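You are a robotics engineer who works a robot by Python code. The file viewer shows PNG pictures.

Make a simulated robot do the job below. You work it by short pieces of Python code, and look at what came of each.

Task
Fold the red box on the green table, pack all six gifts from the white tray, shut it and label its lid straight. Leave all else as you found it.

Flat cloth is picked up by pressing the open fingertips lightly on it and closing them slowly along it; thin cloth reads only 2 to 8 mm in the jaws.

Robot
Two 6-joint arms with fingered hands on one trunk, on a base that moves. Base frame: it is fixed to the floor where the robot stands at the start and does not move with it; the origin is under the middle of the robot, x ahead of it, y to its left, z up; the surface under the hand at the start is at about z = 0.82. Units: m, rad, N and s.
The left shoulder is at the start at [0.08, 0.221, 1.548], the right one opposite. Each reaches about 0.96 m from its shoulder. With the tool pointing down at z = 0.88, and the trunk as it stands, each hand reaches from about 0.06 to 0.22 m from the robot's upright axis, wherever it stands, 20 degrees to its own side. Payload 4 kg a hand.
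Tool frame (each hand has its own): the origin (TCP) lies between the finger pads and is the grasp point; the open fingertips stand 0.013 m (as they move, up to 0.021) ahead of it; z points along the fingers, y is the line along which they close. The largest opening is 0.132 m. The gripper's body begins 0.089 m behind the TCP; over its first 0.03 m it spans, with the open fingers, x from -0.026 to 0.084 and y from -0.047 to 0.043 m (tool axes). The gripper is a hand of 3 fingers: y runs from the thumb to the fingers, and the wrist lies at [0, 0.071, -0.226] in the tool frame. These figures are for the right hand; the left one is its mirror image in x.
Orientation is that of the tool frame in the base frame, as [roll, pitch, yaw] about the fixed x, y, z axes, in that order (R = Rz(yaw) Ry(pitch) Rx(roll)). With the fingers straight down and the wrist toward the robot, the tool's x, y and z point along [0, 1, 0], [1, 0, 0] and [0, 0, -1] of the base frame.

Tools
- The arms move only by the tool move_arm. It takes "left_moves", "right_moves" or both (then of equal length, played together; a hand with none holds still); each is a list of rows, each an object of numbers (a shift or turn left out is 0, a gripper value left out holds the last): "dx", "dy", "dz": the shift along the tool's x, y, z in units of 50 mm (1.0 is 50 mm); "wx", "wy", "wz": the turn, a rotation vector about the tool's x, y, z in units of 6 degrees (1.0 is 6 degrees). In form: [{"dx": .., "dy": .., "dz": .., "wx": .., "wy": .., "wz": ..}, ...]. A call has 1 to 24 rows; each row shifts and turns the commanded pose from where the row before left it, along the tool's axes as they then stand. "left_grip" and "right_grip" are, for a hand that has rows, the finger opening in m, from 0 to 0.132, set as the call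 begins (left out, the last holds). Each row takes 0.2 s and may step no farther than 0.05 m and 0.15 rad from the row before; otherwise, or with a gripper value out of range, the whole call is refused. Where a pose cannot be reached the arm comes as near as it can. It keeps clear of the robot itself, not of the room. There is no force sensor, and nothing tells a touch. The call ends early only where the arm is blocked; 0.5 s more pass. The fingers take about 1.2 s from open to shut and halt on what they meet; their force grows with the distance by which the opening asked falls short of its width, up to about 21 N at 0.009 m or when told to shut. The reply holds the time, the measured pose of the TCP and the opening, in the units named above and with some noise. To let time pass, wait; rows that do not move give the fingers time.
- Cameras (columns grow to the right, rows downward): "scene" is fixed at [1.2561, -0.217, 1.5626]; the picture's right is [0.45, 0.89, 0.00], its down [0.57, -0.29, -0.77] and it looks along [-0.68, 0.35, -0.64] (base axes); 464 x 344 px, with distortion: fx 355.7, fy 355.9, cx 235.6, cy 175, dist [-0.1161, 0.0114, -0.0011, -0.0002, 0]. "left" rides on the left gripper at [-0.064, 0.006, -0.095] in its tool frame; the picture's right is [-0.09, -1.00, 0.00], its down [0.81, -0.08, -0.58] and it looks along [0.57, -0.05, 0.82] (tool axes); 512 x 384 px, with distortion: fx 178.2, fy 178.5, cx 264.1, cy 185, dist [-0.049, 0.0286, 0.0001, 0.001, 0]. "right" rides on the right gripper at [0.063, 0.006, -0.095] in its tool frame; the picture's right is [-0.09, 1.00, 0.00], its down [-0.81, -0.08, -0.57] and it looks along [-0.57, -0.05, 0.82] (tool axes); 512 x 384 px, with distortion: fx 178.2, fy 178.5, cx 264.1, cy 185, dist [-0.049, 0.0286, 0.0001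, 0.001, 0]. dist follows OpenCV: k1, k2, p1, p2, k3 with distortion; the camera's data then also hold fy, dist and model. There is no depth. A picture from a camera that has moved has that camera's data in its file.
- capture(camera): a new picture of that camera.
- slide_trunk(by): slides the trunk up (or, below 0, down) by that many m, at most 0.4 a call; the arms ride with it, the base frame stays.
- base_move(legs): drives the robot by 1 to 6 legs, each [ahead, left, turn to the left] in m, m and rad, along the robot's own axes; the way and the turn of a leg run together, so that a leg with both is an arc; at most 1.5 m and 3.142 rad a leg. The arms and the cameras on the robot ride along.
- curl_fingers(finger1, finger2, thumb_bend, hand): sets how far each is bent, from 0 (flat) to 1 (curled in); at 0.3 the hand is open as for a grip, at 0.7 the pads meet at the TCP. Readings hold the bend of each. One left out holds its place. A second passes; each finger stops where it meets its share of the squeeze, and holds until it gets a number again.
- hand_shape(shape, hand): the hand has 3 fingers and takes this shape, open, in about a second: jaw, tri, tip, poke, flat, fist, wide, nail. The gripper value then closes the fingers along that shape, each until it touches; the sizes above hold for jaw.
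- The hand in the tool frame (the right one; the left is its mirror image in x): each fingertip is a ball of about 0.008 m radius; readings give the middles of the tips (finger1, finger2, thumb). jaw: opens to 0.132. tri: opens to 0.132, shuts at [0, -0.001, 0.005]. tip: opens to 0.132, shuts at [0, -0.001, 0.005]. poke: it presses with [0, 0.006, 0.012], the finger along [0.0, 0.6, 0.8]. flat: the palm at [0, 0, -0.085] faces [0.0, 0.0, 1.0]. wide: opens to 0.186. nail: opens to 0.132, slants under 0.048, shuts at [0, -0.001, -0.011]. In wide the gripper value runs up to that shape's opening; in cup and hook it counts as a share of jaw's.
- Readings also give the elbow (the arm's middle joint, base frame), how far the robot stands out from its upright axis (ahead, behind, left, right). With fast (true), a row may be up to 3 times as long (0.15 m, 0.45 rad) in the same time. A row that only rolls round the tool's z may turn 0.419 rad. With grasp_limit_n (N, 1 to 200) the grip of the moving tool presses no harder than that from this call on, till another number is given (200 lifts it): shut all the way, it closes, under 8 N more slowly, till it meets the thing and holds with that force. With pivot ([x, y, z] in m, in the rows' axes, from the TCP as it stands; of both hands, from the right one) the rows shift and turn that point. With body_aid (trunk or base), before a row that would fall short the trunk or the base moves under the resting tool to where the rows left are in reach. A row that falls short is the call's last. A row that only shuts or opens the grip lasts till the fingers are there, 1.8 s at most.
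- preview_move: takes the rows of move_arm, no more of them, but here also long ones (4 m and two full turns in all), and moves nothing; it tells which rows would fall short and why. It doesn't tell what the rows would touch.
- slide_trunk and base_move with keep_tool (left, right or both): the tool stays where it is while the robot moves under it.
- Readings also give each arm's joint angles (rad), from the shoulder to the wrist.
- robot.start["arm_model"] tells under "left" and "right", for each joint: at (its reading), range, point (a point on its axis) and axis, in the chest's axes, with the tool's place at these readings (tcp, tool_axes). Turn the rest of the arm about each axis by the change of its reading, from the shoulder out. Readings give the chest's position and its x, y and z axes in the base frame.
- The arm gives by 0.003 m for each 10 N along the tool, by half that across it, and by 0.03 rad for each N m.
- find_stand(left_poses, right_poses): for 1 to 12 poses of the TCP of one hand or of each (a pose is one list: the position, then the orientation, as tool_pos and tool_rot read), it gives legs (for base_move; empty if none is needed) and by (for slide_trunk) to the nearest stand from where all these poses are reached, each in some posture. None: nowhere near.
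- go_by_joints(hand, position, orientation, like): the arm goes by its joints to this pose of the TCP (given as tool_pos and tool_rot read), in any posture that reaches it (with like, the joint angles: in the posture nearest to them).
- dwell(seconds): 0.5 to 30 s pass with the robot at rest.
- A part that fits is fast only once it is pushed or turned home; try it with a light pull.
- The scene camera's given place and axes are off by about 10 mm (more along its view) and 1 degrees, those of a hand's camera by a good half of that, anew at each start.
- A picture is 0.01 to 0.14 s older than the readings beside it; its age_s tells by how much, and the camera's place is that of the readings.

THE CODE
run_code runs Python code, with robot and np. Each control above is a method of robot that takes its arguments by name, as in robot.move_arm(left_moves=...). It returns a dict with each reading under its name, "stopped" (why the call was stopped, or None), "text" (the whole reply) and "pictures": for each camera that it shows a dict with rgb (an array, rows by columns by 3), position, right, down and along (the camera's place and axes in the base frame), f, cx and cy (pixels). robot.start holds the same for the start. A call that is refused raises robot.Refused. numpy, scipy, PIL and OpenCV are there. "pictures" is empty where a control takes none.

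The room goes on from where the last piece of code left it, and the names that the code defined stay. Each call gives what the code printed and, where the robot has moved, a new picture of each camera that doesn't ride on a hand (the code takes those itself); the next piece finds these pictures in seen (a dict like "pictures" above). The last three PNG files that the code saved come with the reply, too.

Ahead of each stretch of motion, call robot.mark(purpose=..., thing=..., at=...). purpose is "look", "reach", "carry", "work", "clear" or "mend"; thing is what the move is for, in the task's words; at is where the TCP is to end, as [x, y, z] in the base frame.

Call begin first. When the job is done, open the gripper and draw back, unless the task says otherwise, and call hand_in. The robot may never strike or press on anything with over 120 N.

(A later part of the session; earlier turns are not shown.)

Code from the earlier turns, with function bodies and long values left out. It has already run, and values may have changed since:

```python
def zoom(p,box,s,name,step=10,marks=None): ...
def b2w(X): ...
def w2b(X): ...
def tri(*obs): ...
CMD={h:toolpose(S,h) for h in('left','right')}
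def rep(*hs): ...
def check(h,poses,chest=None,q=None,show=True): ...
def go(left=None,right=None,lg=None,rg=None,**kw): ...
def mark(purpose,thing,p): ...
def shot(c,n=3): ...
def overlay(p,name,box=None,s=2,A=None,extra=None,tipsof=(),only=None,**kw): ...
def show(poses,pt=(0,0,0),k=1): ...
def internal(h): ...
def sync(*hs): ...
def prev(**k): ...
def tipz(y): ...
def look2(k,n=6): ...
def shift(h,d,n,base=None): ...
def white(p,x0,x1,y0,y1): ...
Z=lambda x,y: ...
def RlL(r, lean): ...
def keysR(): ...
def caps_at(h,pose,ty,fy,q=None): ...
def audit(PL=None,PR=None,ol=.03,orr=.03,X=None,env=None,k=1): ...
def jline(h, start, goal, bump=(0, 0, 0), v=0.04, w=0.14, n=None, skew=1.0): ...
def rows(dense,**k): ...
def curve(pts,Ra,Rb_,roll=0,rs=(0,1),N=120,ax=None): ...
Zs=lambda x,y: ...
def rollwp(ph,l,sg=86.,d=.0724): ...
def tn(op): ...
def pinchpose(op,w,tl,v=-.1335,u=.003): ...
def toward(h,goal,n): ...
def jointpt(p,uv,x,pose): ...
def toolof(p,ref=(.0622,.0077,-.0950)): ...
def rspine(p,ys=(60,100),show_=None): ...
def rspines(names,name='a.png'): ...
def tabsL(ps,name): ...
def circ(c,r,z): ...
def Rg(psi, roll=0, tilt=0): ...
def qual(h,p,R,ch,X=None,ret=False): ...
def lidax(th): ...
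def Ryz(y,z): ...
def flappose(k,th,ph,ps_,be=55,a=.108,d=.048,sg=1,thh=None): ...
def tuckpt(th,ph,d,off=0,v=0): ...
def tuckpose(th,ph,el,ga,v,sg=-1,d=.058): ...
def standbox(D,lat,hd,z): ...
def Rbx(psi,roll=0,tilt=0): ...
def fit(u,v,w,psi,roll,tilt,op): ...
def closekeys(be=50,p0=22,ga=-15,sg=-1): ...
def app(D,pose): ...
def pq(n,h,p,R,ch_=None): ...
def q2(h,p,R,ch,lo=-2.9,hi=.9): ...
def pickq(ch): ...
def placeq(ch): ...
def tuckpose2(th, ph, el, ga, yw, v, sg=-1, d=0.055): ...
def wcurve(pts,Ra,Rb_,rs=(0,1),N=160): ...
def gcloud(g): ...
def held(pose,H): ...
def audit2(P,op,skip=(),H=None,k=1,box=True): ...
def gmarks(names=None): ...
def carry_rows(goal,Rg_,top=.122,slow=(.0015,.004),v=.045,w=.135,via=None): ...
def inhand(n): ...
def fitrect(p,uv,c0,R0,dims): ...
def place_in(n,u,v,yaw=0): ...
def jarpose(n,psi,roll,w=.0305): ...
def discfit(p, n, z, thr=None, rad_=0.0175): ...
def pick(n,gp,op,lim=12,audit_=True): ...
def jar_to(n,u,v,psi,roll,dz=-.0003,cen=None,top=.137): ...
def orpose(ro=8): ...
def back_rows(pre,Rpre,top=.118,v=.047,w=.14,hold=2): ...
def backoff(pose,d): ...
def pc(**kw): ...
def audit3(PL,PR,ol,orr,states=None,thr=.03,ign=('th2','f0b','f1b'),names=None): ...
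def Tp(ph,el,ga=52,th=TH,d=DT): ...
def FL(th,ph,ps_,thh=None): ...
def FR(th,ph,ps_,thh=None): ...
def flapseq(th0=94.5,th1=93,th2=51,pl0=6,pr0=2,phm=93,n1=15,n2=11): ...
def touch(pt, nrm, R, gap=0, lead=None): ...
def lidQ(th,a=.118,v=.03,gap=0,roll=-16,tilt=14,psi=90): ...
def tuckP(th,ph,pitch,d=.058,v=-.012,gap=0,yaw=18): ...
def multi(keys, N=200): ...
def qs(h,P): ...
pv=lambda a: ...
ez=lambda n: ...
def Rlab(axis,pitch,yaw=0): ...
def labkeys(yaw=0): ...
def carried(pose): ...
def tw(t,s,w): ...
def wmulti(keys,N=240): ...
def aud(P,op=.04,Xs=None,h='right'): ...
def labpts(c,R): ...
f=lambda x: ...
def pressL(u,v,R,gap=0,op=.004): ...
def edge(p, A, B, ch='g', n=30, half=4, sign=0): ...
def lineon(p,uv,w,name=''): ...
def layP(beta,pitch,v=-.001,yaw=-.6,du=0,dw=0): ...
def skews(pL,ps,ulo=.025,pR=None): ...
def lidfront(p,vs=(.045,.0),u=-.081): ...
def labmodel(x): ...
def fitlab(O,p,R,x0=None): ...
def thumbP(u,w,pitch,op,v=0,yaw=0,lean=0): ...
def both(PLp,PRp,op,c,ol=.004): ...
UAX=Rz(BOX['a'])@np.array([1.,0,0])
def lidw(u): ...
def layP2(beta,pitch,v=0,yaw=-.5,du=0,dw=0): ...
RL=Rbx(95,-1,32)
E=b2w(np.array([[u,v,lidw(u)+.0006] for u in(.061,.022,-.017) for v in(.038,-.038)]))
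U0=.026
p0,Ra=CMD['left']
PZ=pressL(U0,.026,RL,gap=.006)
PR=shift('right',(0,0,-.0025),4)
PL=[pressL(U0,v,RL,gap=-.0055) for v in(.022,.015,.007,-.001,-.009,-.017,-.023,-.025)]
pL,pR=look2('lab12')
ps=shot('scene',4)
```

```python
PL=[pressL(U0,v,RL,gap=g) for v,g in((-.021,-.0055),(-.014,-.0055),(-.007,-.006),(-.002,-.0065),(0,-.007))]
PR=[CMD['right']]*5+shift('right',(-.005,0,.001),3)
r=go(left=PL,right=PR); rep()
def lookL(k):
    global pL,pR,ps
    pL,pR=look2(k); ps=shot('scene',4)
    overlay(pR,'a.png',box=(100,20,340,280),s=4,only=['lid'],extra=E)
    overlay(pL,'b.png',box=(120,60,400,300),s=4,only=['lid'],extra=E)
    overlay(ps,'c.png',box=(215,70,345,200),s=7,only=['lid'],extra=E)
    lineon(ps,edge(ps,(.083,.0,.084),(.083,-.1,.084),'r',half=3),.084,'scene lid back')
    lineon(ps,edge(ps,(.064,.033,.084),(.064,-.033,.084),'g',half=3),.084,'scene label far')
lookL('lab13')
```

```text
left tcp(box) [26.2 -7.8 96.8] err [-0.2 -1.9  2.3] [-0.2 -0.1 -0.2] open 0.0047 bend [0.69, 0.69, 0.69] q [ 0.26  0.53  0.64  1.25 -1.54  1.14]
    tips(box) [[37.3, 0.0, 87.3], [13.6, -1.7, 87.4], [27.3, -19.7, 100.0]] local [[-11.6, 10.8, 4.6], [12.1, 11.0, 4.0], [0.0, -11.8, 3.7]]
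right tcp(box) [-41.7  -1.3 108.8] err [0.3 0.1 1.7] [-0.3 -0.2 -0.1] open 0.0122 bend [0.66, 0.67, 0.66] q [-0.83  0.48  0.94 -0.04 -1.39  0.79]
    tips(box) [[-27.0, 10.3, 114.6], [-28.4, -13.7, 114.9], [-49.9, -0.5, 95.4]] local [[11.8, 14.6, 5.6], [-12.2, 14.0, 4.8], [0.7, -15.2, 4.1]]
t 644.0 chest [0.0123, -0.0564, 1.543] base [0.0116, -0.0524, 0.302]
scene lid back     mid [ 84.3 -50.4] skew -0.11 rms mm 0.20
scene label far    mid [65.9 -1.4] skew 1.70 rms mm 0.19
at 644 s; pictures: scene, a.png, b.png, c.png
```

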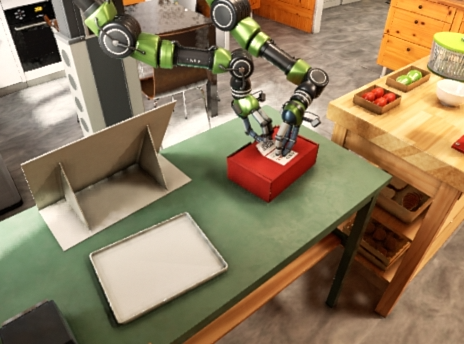

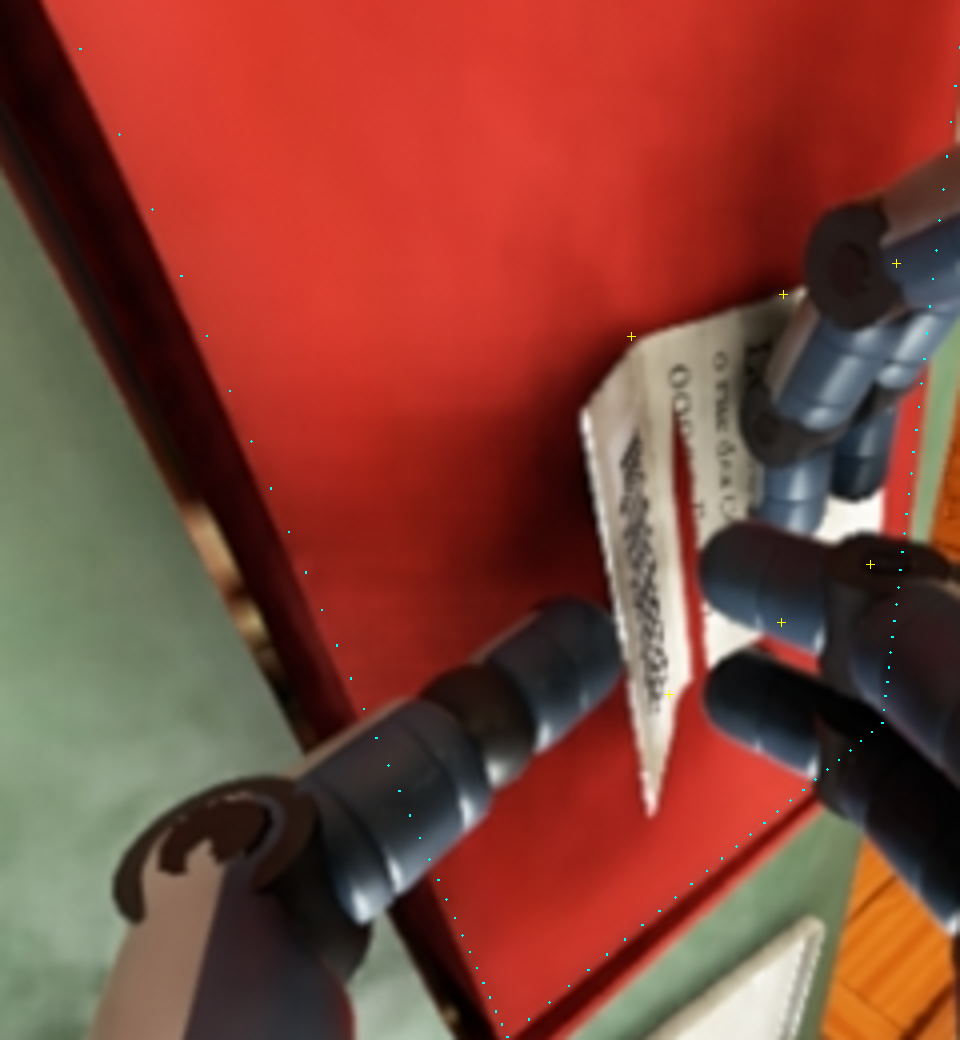

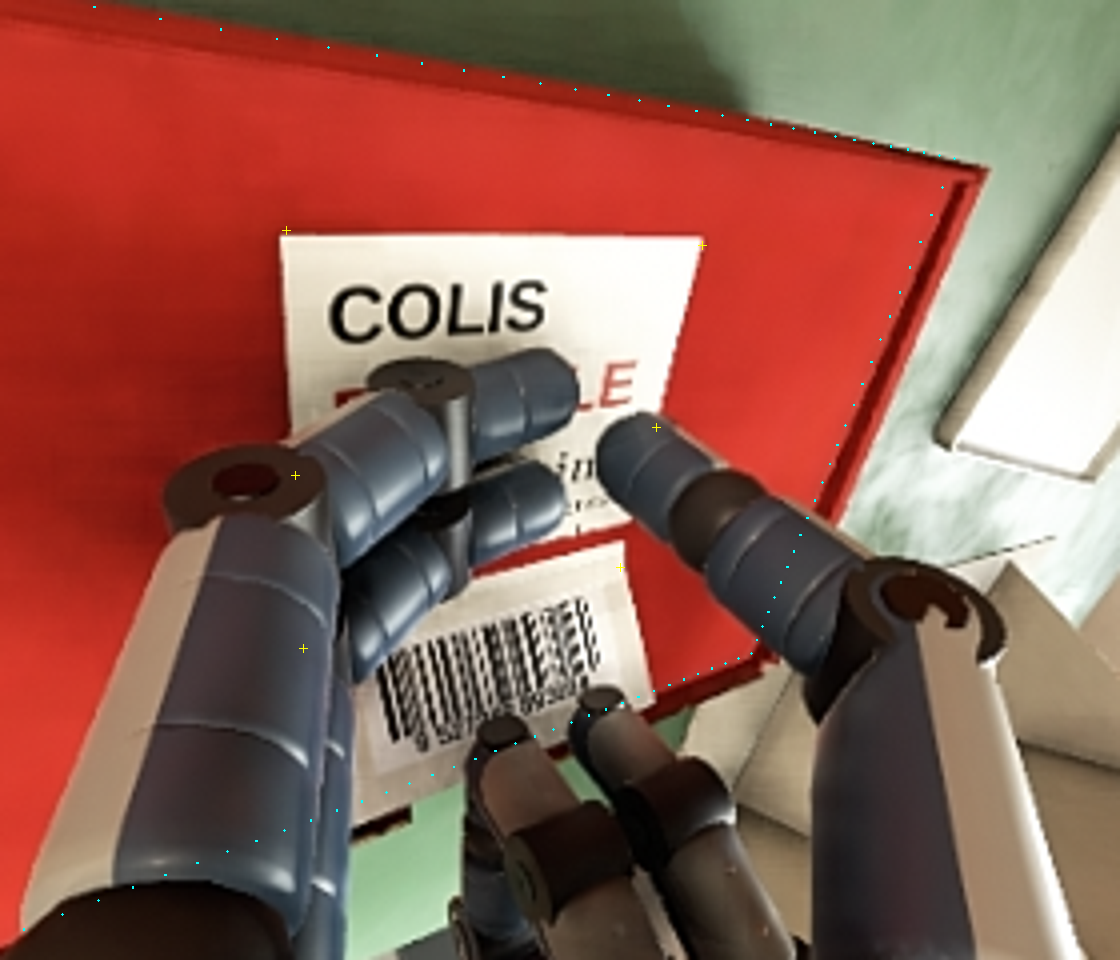

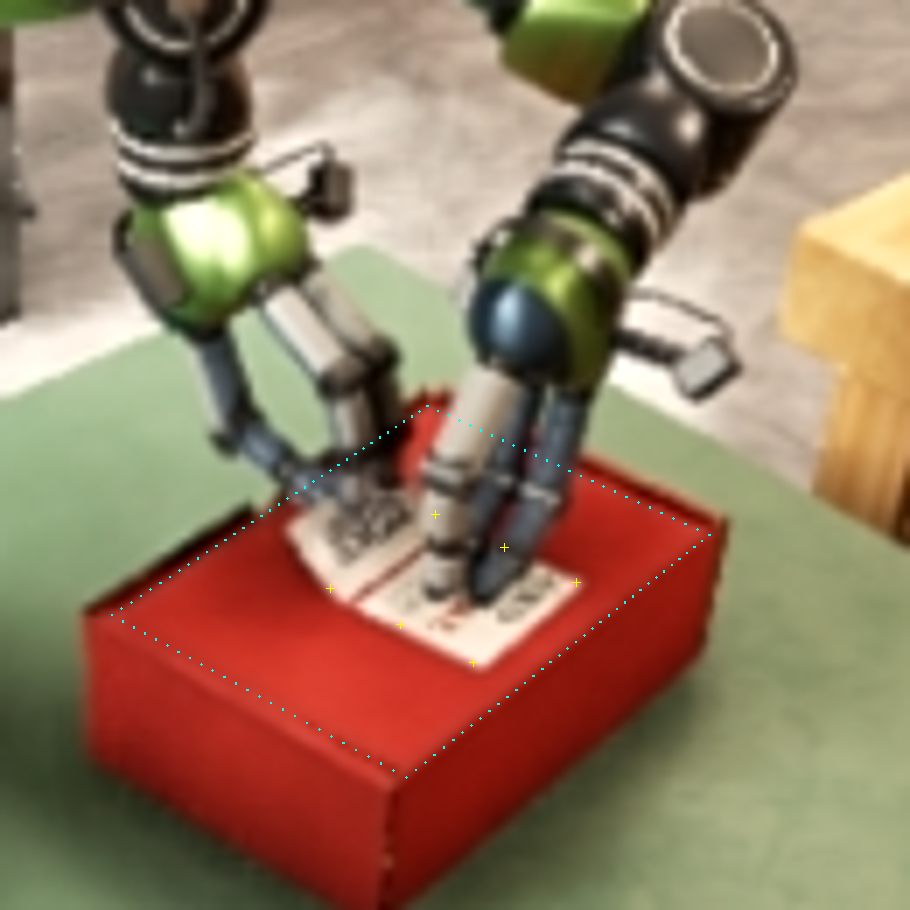

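```python
mark('clear','label',b2w((-.135,-.075,.175)))
p0,Ra=CMD['right']; b0=w2b(p0)
PR=[(b2w(b0+np.array(d)),Ra) for d in((-.003,0,.0005),(-.008,0,.001),(-.014,0,.002),(-.02,0,.004))]
r=go(right=PR); rep('right')
E=b2w(np.array([[u,v,lidw(u)+.0006] for u in(.063,.024,-.015,-.054) for v in(.038,-.038)]))
lookL('lab14')
```

```text
right tcp(box) [-63.7  -1.4 112.3] err [-1.8  0.   1.2] [-0.2 -0.2 -0. ] open 0.0122 bend [0.66, 0.67, 0.66] q [-0.85  0.43  1.04 -0.04 -1.43  0.81]
    tips(box) [[-49.0, 10.2, 118.2], [-50.4, -13.8, 118.4], [-72.0, -0.6, 98.9]] local [[11.8, 14.6, 5.6], [-12.2, 14.0, 4.8], [0.7, -15.2, 4.1]]
t 645.3 chest [0.012, -0.0566, 1.543] base [0.0116, -0.0524, 0.302]
scene lid back     mid [ 84.3 -51.7] skew -0.13 rms mm 0.18
scene label far    mid [65.9 -0.2] skew 1.85 rms mm 0.20
at 645 s; pictures: scene, a.png, b.png, c.png
```

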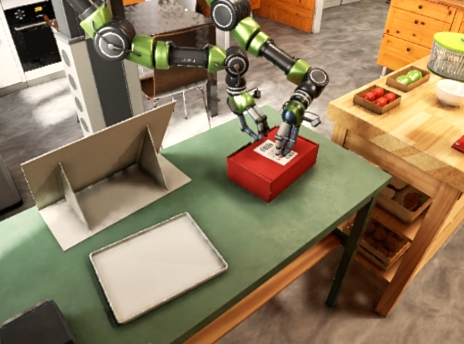

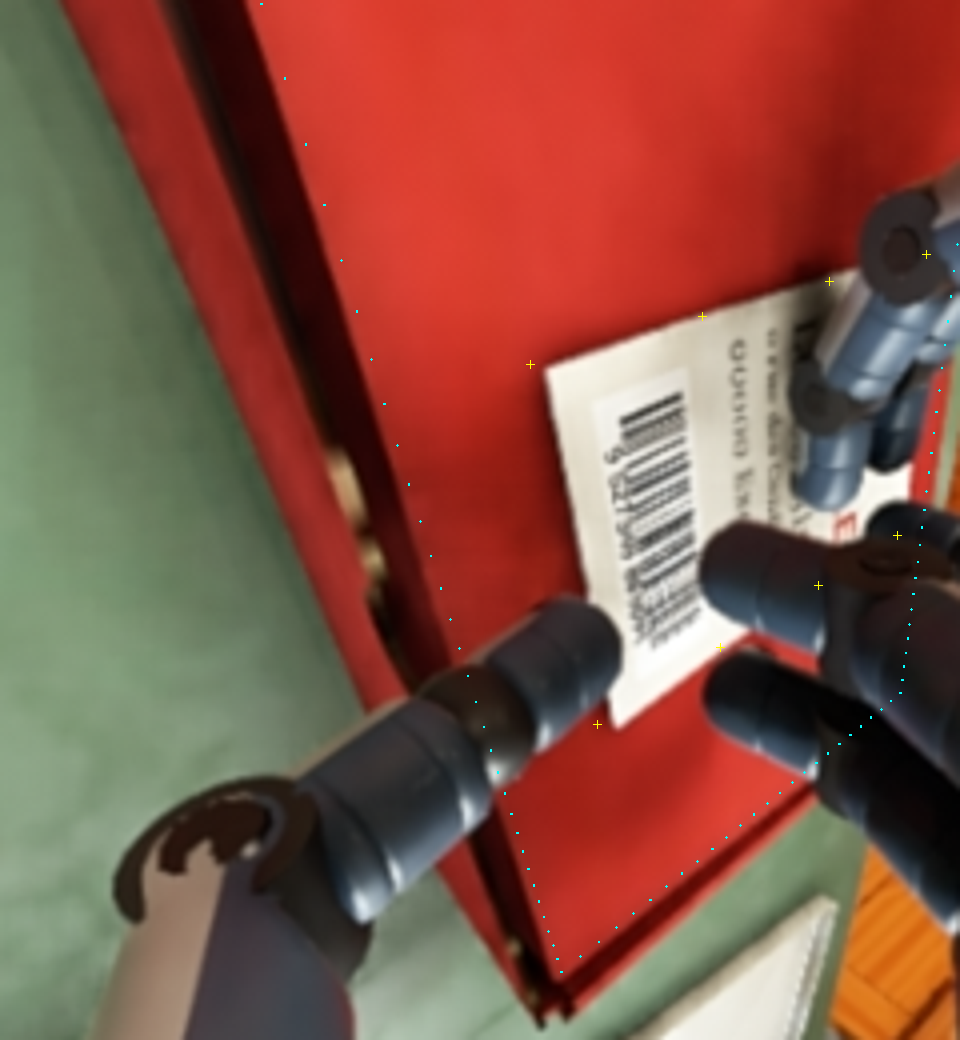

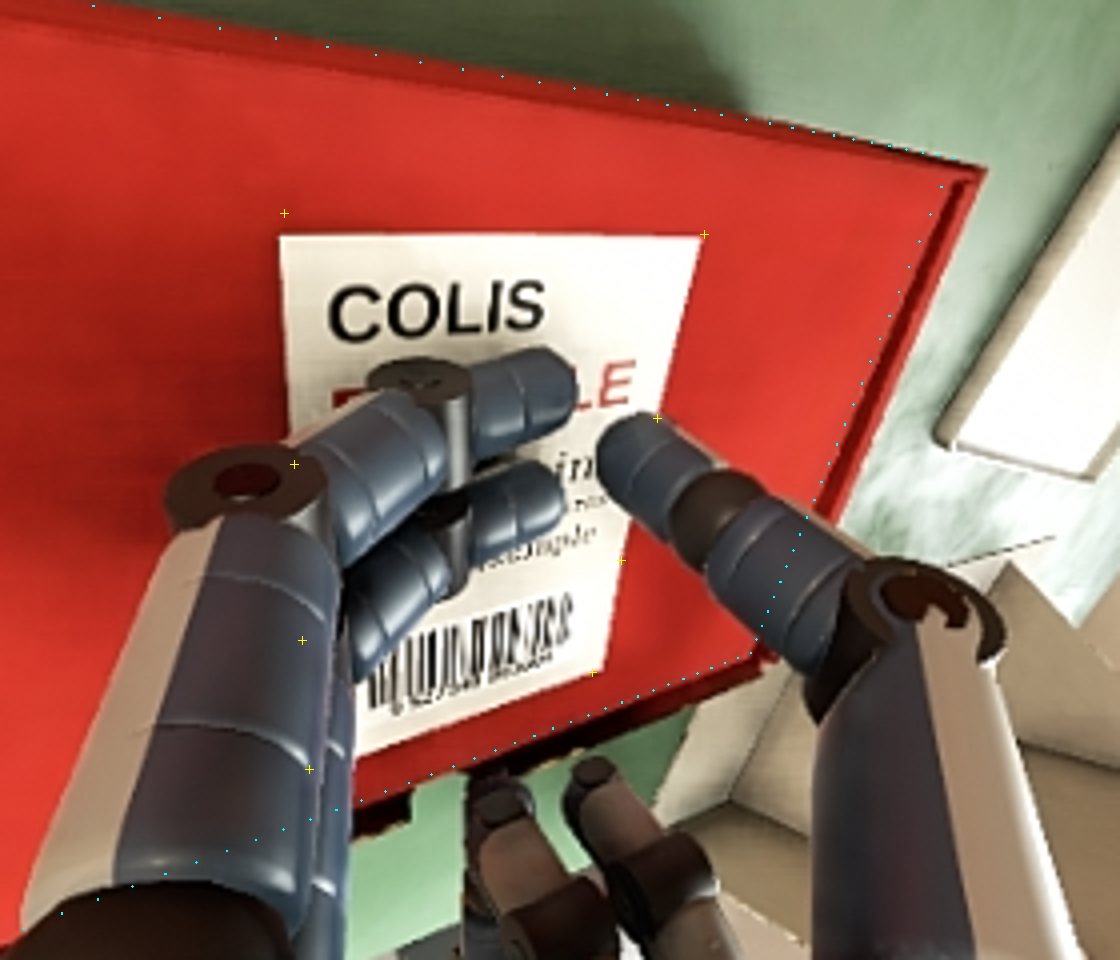

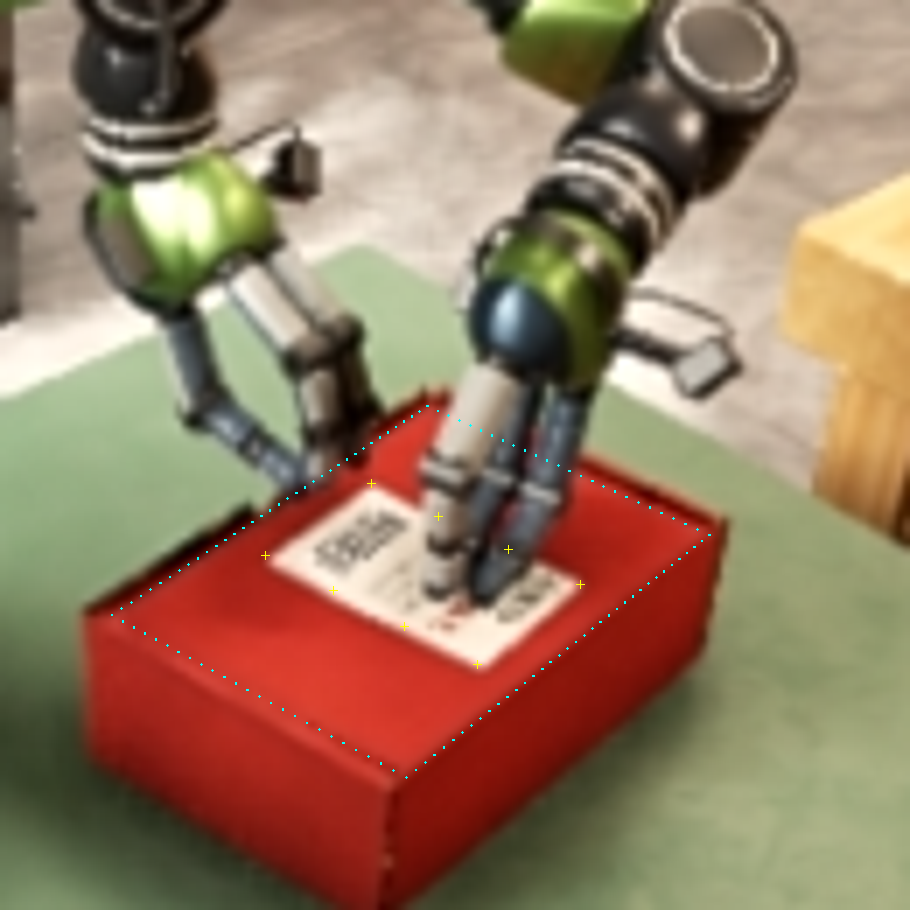

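```python
RPK=(b2w((-.135,-.075,.18)),Rlab(UAX,32,0))
p0,Ra=CMD['right']
PR=rows(wcurve([p0,b2w(w2b(p0)+[-.025,-.018,.024]),RPK[0]],Ra,RPK[1]),v=.024,w=.07)
def strk(u,v,gap=-.0055):
    k=np.clip((u-.026)/.018,0,1)*np.clip((v+.027)/.054,0,1); return pressL(u,v,Rbx(95+3*k,-1,32-4*k),gap=gap)
un,uf,vv=-.033,.043,.027
pts=[(.022,0),(.012,0),(0,0),(-.012,0),(-.024,0),(un,-.003),(un,-.015),(un,-vv),(-.022,-vv),(-.006,-vv),(.012,-vv),(.03,-vv),(uf,-vv),(uf,-.014),(uf,0),(uf,.014),(uf,vv),(.03,vv),(.012,vv),(-.006,vv),(-.022,vv),(un,vv),(un,.018),(un,.012)]
PL=[strk(*x) for x in pts]; print(len(PL),len(PR)); show(PR)
check('left',PL); check('right',PR); audit3(PL,PR,.004,.012,thr=.06); prev(left=PL,right=PR); print(np.round(qs('left',PL)[:,2],2))
```

```text
24 7
[[-69, -6, 117], [-81, -14, 129], [-94, -26, 142], [-107, -40, 155], [-120, -54, 166], [-130, -68, 175], [-135, -75, 180]]
left 24 rows: ik err 0.0000 margin 0.26 max step 0.25 stand clear 0.245 (row 7) min|q6| 1.44 end q [ 0.32  0.33  0.95  1.23 -1.62  1.24]
right 7 rows: ik err 0.0000 margin 0.50 max step 0.14 stand clear 0.086 (row 6) min|q6| 1.44 end q [-0.94  0.03  1.68 -0.24 -1.51  0.86]
{'Lbox': (0.011, 'f0a', 0), 'Rbox': (0.041, 'th1', 0), 'pair': (0.03, 'fore', 'wrist', 0)}
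every row is in reach
left 
[0.6  0.69 0.78 0.86 0.93 0.98 0.99 1.   0.95 0.86 0.73 0.57 0.35 0.41 0.46 0.49 0.52 0.48 0.63 0.78 0.88 0.94 0.95 0.96]
at 645 s; pictures: scene
```

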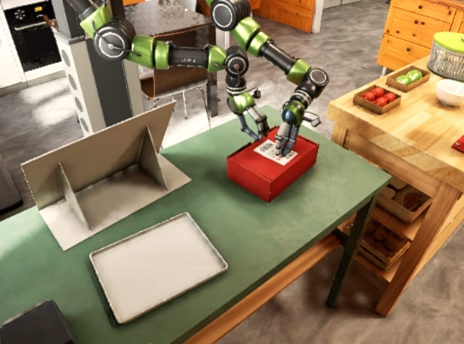

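```python
def strk(u,v,gap=-.0055):
    k=np.clip((u-.01)/.033,0,1); return pressL(u,v,Rbx(95+3*k,-1,32-4*k),gap=gap)
PL=[pressL(u,0,RL,gap=g) for u,g in((.024,-.0065),(.017,-.006),(.006,-.0055),(-.006,-.0055),(-.018,-.0055),(-.028,-.0055),(un,-.0055))]
mark('work','label',strk(un,.012)[0])
r=go(left=PL,right=PR); rep(); lookL('lab15')
```

```text
left tcp(box) [-32.9  -7.   97.8] err [-0.3 -1.1  2.5] [ 0.  -0.3  0. ] open 0.0041 bend [0.68, 0.68, 0.69] q [ 0.29  0.3   1.02  1.24 -1.6   1.27]
    tips(box) [[-20.9, 1.0, 86.3], [-45.1, -1.4, 86.4], [-31.8, -18.9, 100.9]] local [[-12.5, 12.0, 6.4], [11.8, 11.6, 5.9], [0.0, -11.8, 3.7]]
right tcp(box) [-134.6  -73.5  180.4] err [0.4 1.5 0.4] [-0.1 -0.4 -0.1] open 0.0122 bend [0.66, 0.67, 0.66] q [-0.95  0.02  1.69 -0.25 -1.5   0.88]
    tips(box) [[-122.2, -61.7, 189.9], [-123.2, -85.7, 189.8], [-139.1, -72.8, 165.3]] local [[11.8, 14.6, 5.6], [-12.2, 14.0, 4.8], [0.7, -15.2, 4.1]]
t 647.3 chest [0.0119, -0.0564, 1.543] base [0.0116, -0.0524, 0.302]
scene lid back     mid [ 84.4 -50.7] skew -0.02 rms mm 0.15
scene label far    mid [66.  -1.5] skew 1.58 rms mm 0.29
at 647 s; pictures: scene, a.png, b.png, c.png
```

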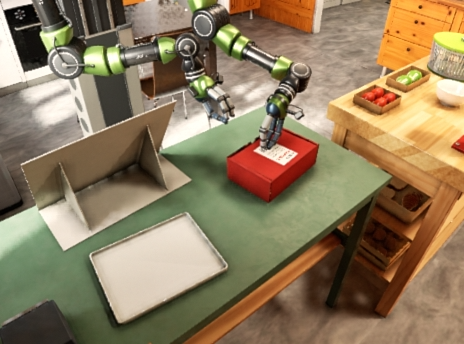

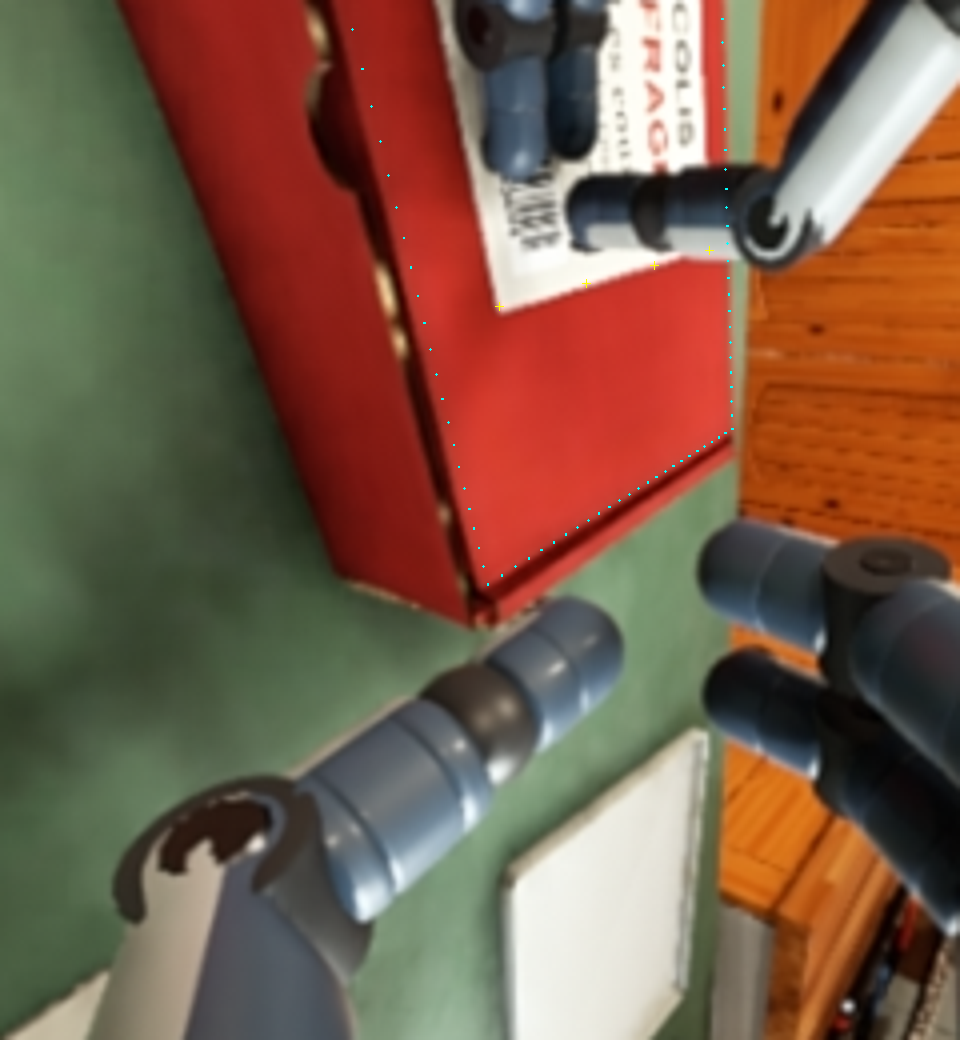

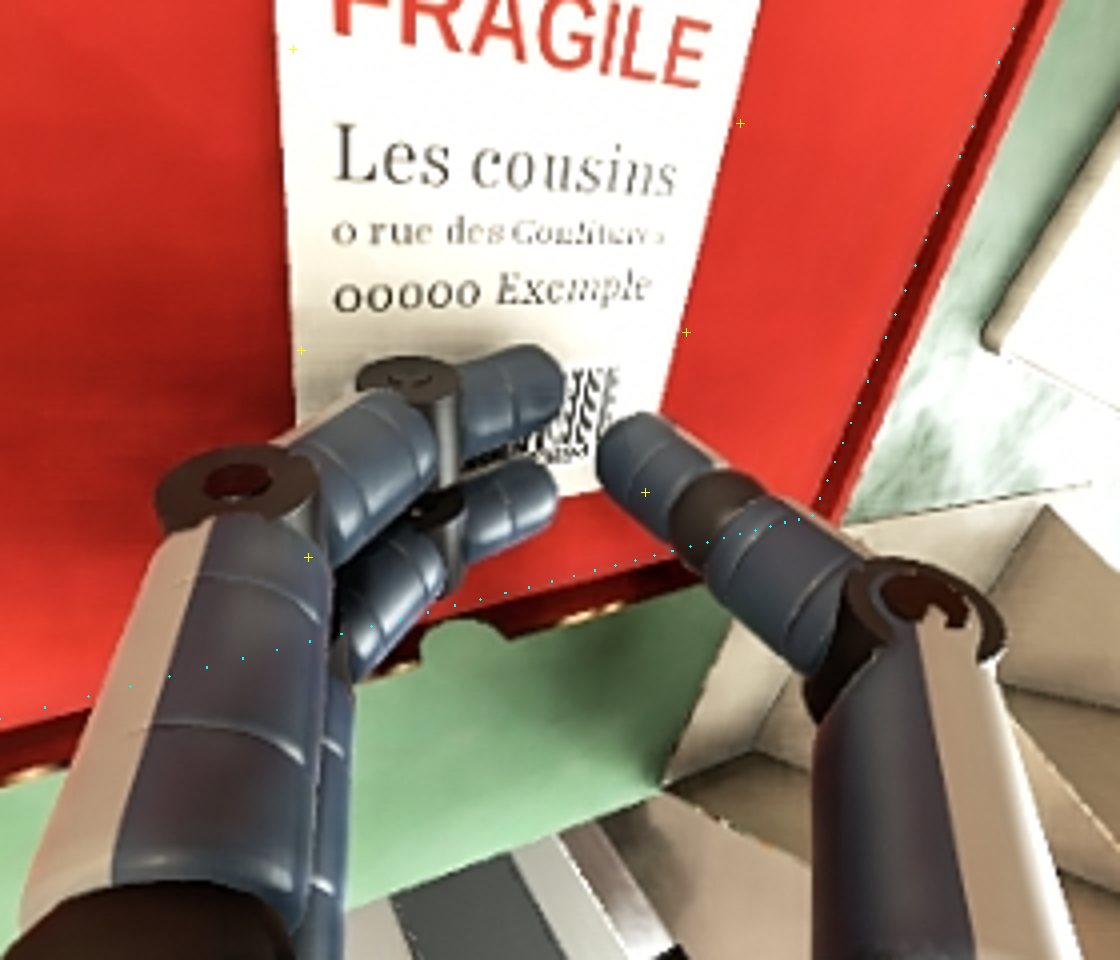

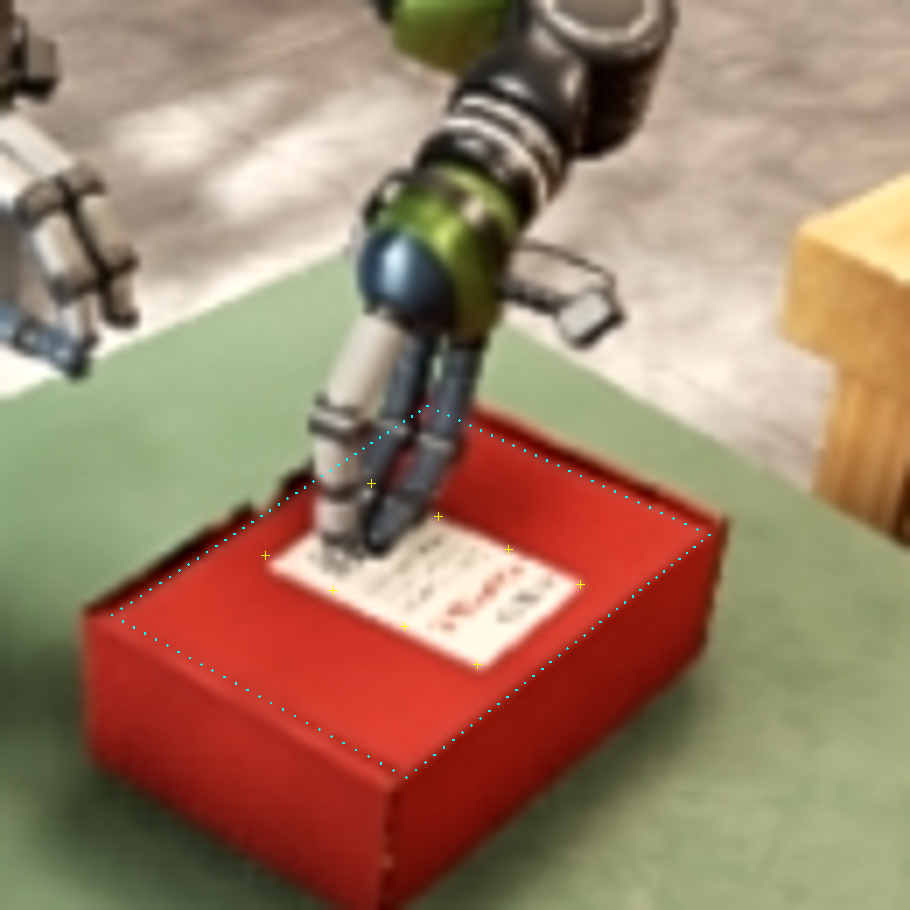

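```python
X,e=tri((pR,(100+500/4-.5,20+313/4-.5)),(ps,(215+269/7-.5,70+566/7-.5))); print('NR',np.round(w2b(X)*1000,1),e)
overlay(pR,'a.png',box=(190,0,290,110),s=9,only=[],extra=E,tipsof=('left',))
print(np.round(internal('left')*1000,1))
```

```text
NR [-50.5 -40.   78.3] 0.0003
[-0.3 -0.2 -0.3]
at 647 s; pictures: scene, a.png
```

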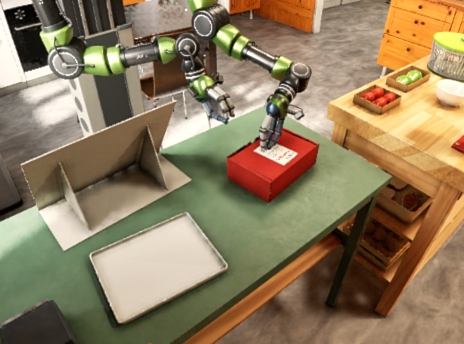

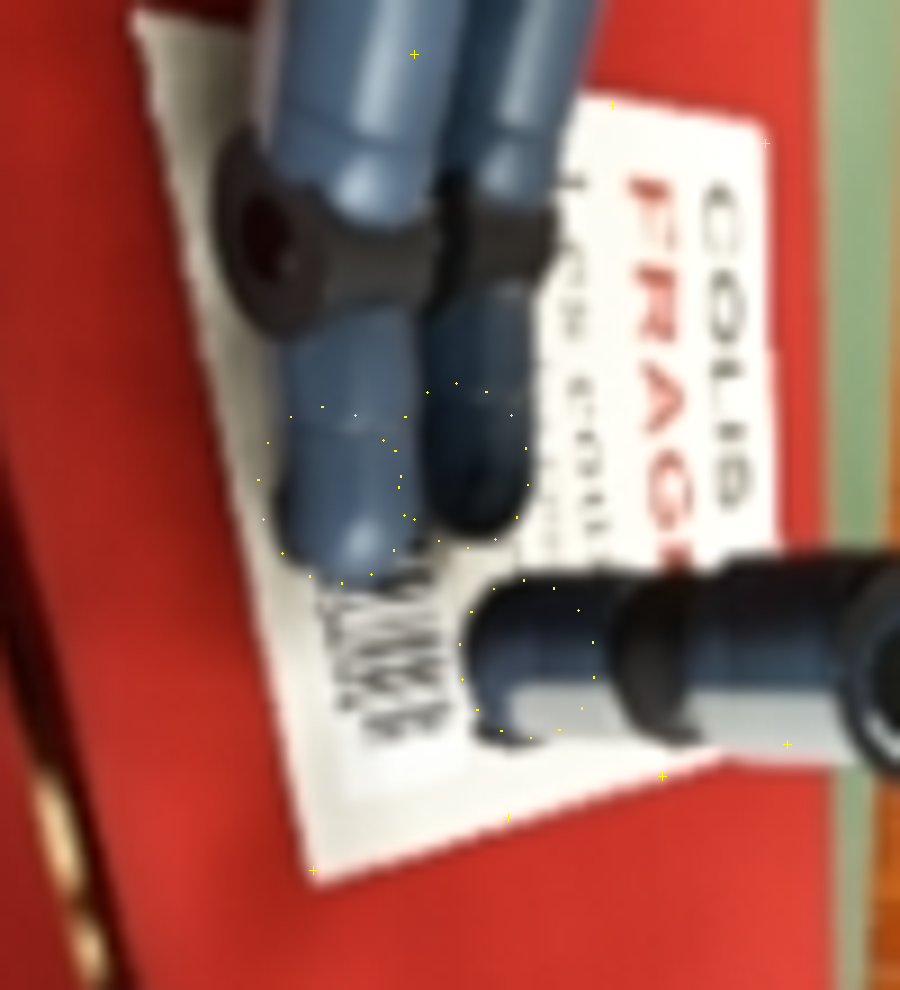

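```python
def strk2(u,v): return strk(u,v,gap=-.0072+(u-un)/(uf-un)*.0012)
pts=[(un,-.004),(un,-.015),(un,-vv),(-.022,-vv),(-.006,-vv),(.012,-vv),(.028,-vv),(.038,-vv),(uf,-.024),(uf,-.013),(uf,0),(uf,.014),(uf,vv),(.03,vv),(.012,vv),(-.006,vv),(-.022,vv),(un,vv),(un,.018),(un,.01)]
PL=[strk2(*x) for x in pts]
check('left',PL); audit3(PL,None,.004,.012,thr=.06); prev(left=PL)
r=go(left=PL); rep('left'); lookL('lab16')
```

```text
left 20 rows: ik err 0.0000 margin 0.36 max step 0.13 stand clear 0.245 (row 2) min|q6| 1.41 end q [ 0.31  0.33  0.95  1.23 -1.62  1.23]
{'Lbox': (0.01, 'f0a', 0)}
every row is in reach
left 
left tcp(box) [-31.5   6.3  97. ] err [1.1 2.1 3.4] [ 0.3 -0.2  0.1] open 0.0038 bend [0.68, 0.68, 0.69] q [ 0.31  0.31  1.    1.23 -1.62  1.25]
    tips(box) [[-19.2, 14.0, 86.1], [-43.7, 11.9, 85.7], [-30.4, -5.7, 100.1]] local [[-12.8, 11.4, 6.1], [11.8, 11.6, 5.9], [0.0, -11.8, 3.7]]
t 652.0 chest [0.0114, -0.0564, 1.5434] base [0.0115, -0.0524, 0.302]
scene lid back     mid [ 84.4 -52.7] skew -0.16 rms mm 0.14
scene label far    mid [66.1 -1.1] skew 1.31 rms mm 0.27
at 652 s; pictures: scene, a.png, b.png, c.png
```

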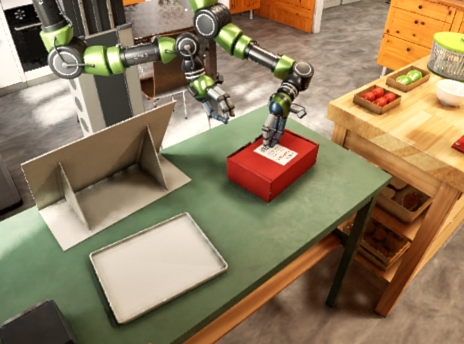

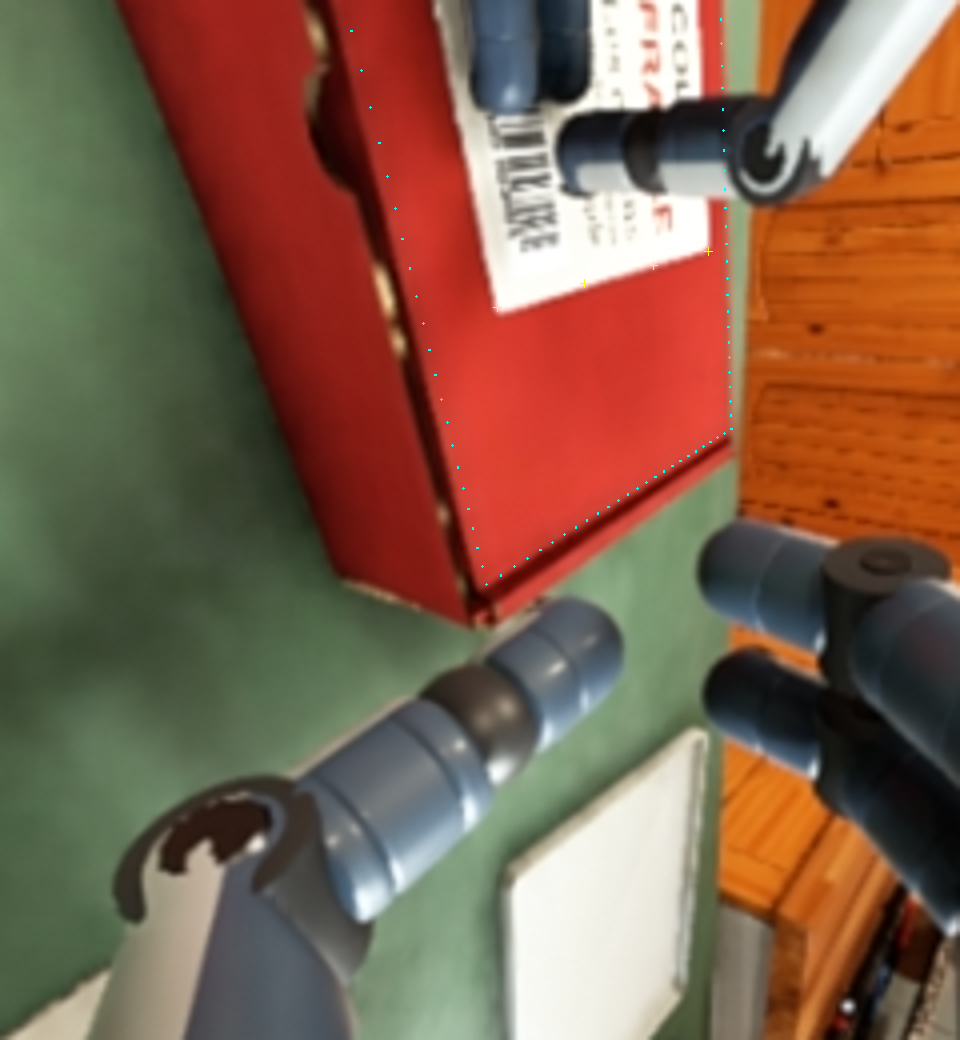

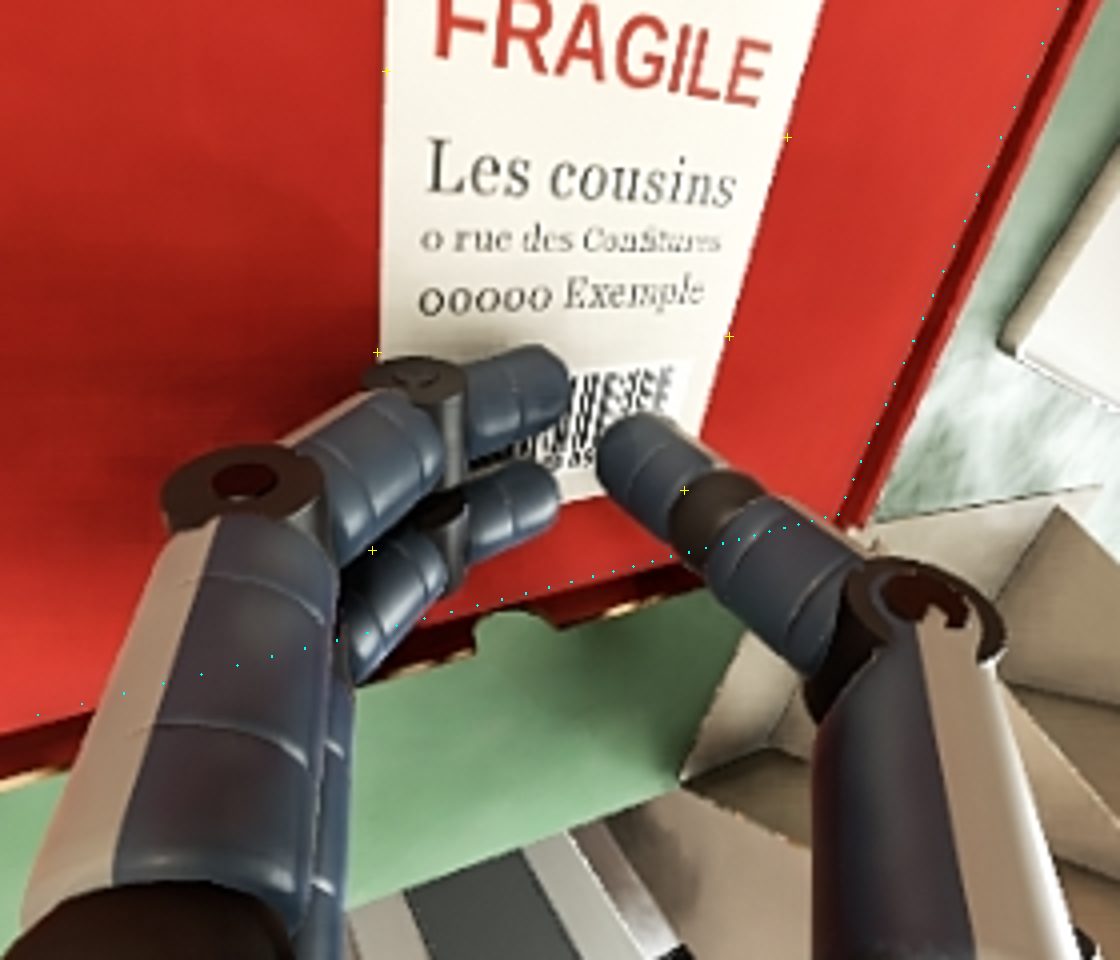

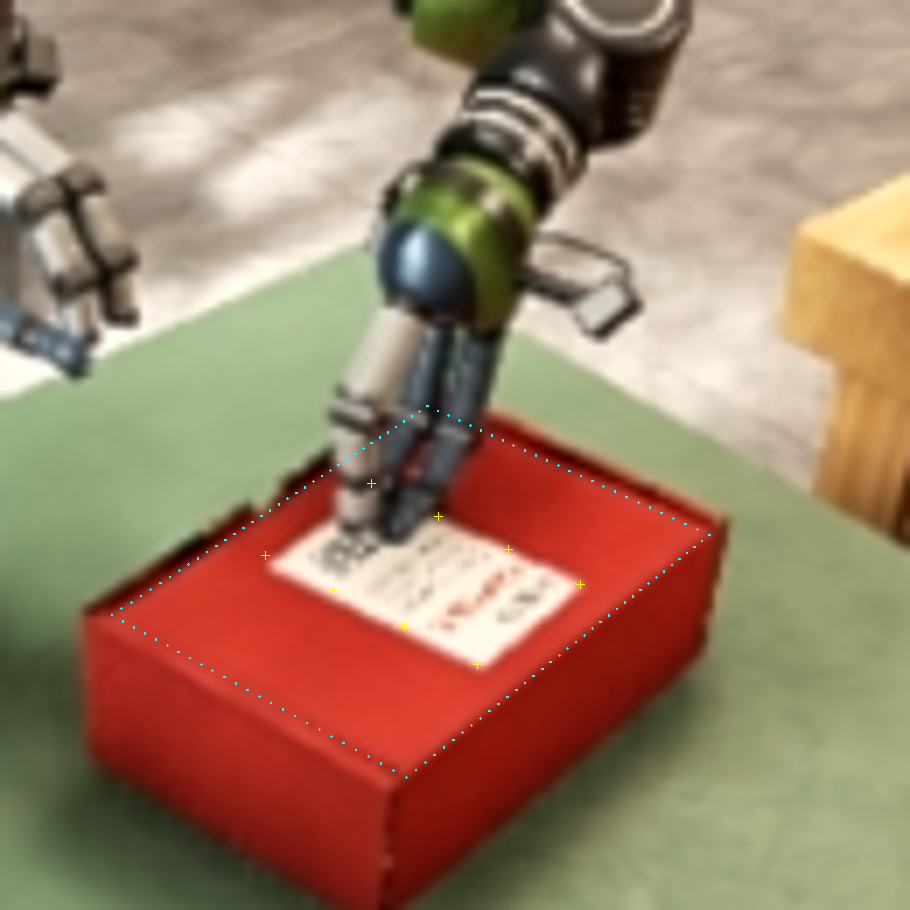

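```python
p0,Ra=CMD['left']; b0=w2b(p0)
LEND=(b2w((-.07,.13,.26)),Rbx(92,-8,22)); REND=(b2w((-.17,-.075,.265)),Rlab(UAX,32,-4))
DEN=wcurve([p0,b2w(b0+[0,.002,.02]),b2w(b0+[-.008,.03,.07]),LEND[0]],Ra,LEND[1],rs=(.15,1))
i=int(np.argmin([abs(w2b(p)[2]-.155) for p,R in DEN]))
PL=rows(DEN[:i+1],v=.022); show(PL); check('left',PL)
mark('clear','red box',LEND[0])
r=go(left=PL); rep('left'); lookL('lab17')
PL2=rows(DEN[i:],v=.036); PR2=rows(wcurve([CMD['right'][0],REND[0]],CMD['right'][1],REND[1]),n=len(PL2))
show(PL2); show(PR2); check('left',PL2); check('right',PR2); audit3(PL2,PR2,.08,.08,thr=.09,ign=()); prev(left=PL2,right=PR2)
```

```text
[[-33, 5, 102], [-33, 7, 118], [-35, 14, 135], [-37, 23, 148], [-39, 28, 155]]
left 5 rows: ik err 0.0000 margin 0.28 max step 0.08 stand clear 0.272 (row 1) min|q6| 1.63 end q [ 0.36  0.26  1.24  1.22 -1.72  1.42]
left tcp(box) [-40.3  25.4 154.4] err [-1.6 -2.4 -0.3] [0. 0. 0.] open 0.0039 bend [0.68, 0.68, 0.69] q [ 0.35  0.24  1.28  1.22 -1.72  1.43]
    tips(box) [[-29.3, 33.9, 145.0], [-53.0, 29.5, 143.9], [-39.2, 13.4, 157.2]] local [[-11.5, 11.4, 4.6], [12.6, 9.8, 6.0], [0.0, -11.8, 3.7]]
t 654.1 chest [0.0142, -0.0548, 1.5437] base [0.0116, -0.0524, 0.302]
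scene lid back     mid [ 84.4 -50.5] skew -0.02 rms mm 0.14
scene label far    mid [66.1 -1.1] skew 1.25 rms mm 0.27
[[-41, 36, 167], [-46, 53, 188], [-53, 74, 212], [-60, 97, 235], [-66, 118, 252], [-70, 130, 260]]
[[-138, -75, 188], [-145, -75, 204], [-153, -75, 222], [-160, -75, 241], [-167, -75, 257], [-170, -75, 265]]
left 6 rows: ik err 0.0000 margin 0.00 max step 0.10 stand clear 0.285 (row 0) min|q6| 1.75 end q [ 0.55  0.22  1.67  1.18 -2.    1.58]
right 6 rows: ik err 0.0000 margin 0.22 max step 0.06 stand clear 0.088 (row 0) min|q6| 1.53 end q [-1.03  0.02  1.93 -0.27 -1.79  0.95]
{'Lbox': (0.05, 'f0b', 0), 'pair': (0.076, 'th1', 'f0b', 0), 'Rstand': (0.085, 'pack', 0)}
every row is in reach
left
at 654 s; pictures: scene, a.png, b.png, c.png
```

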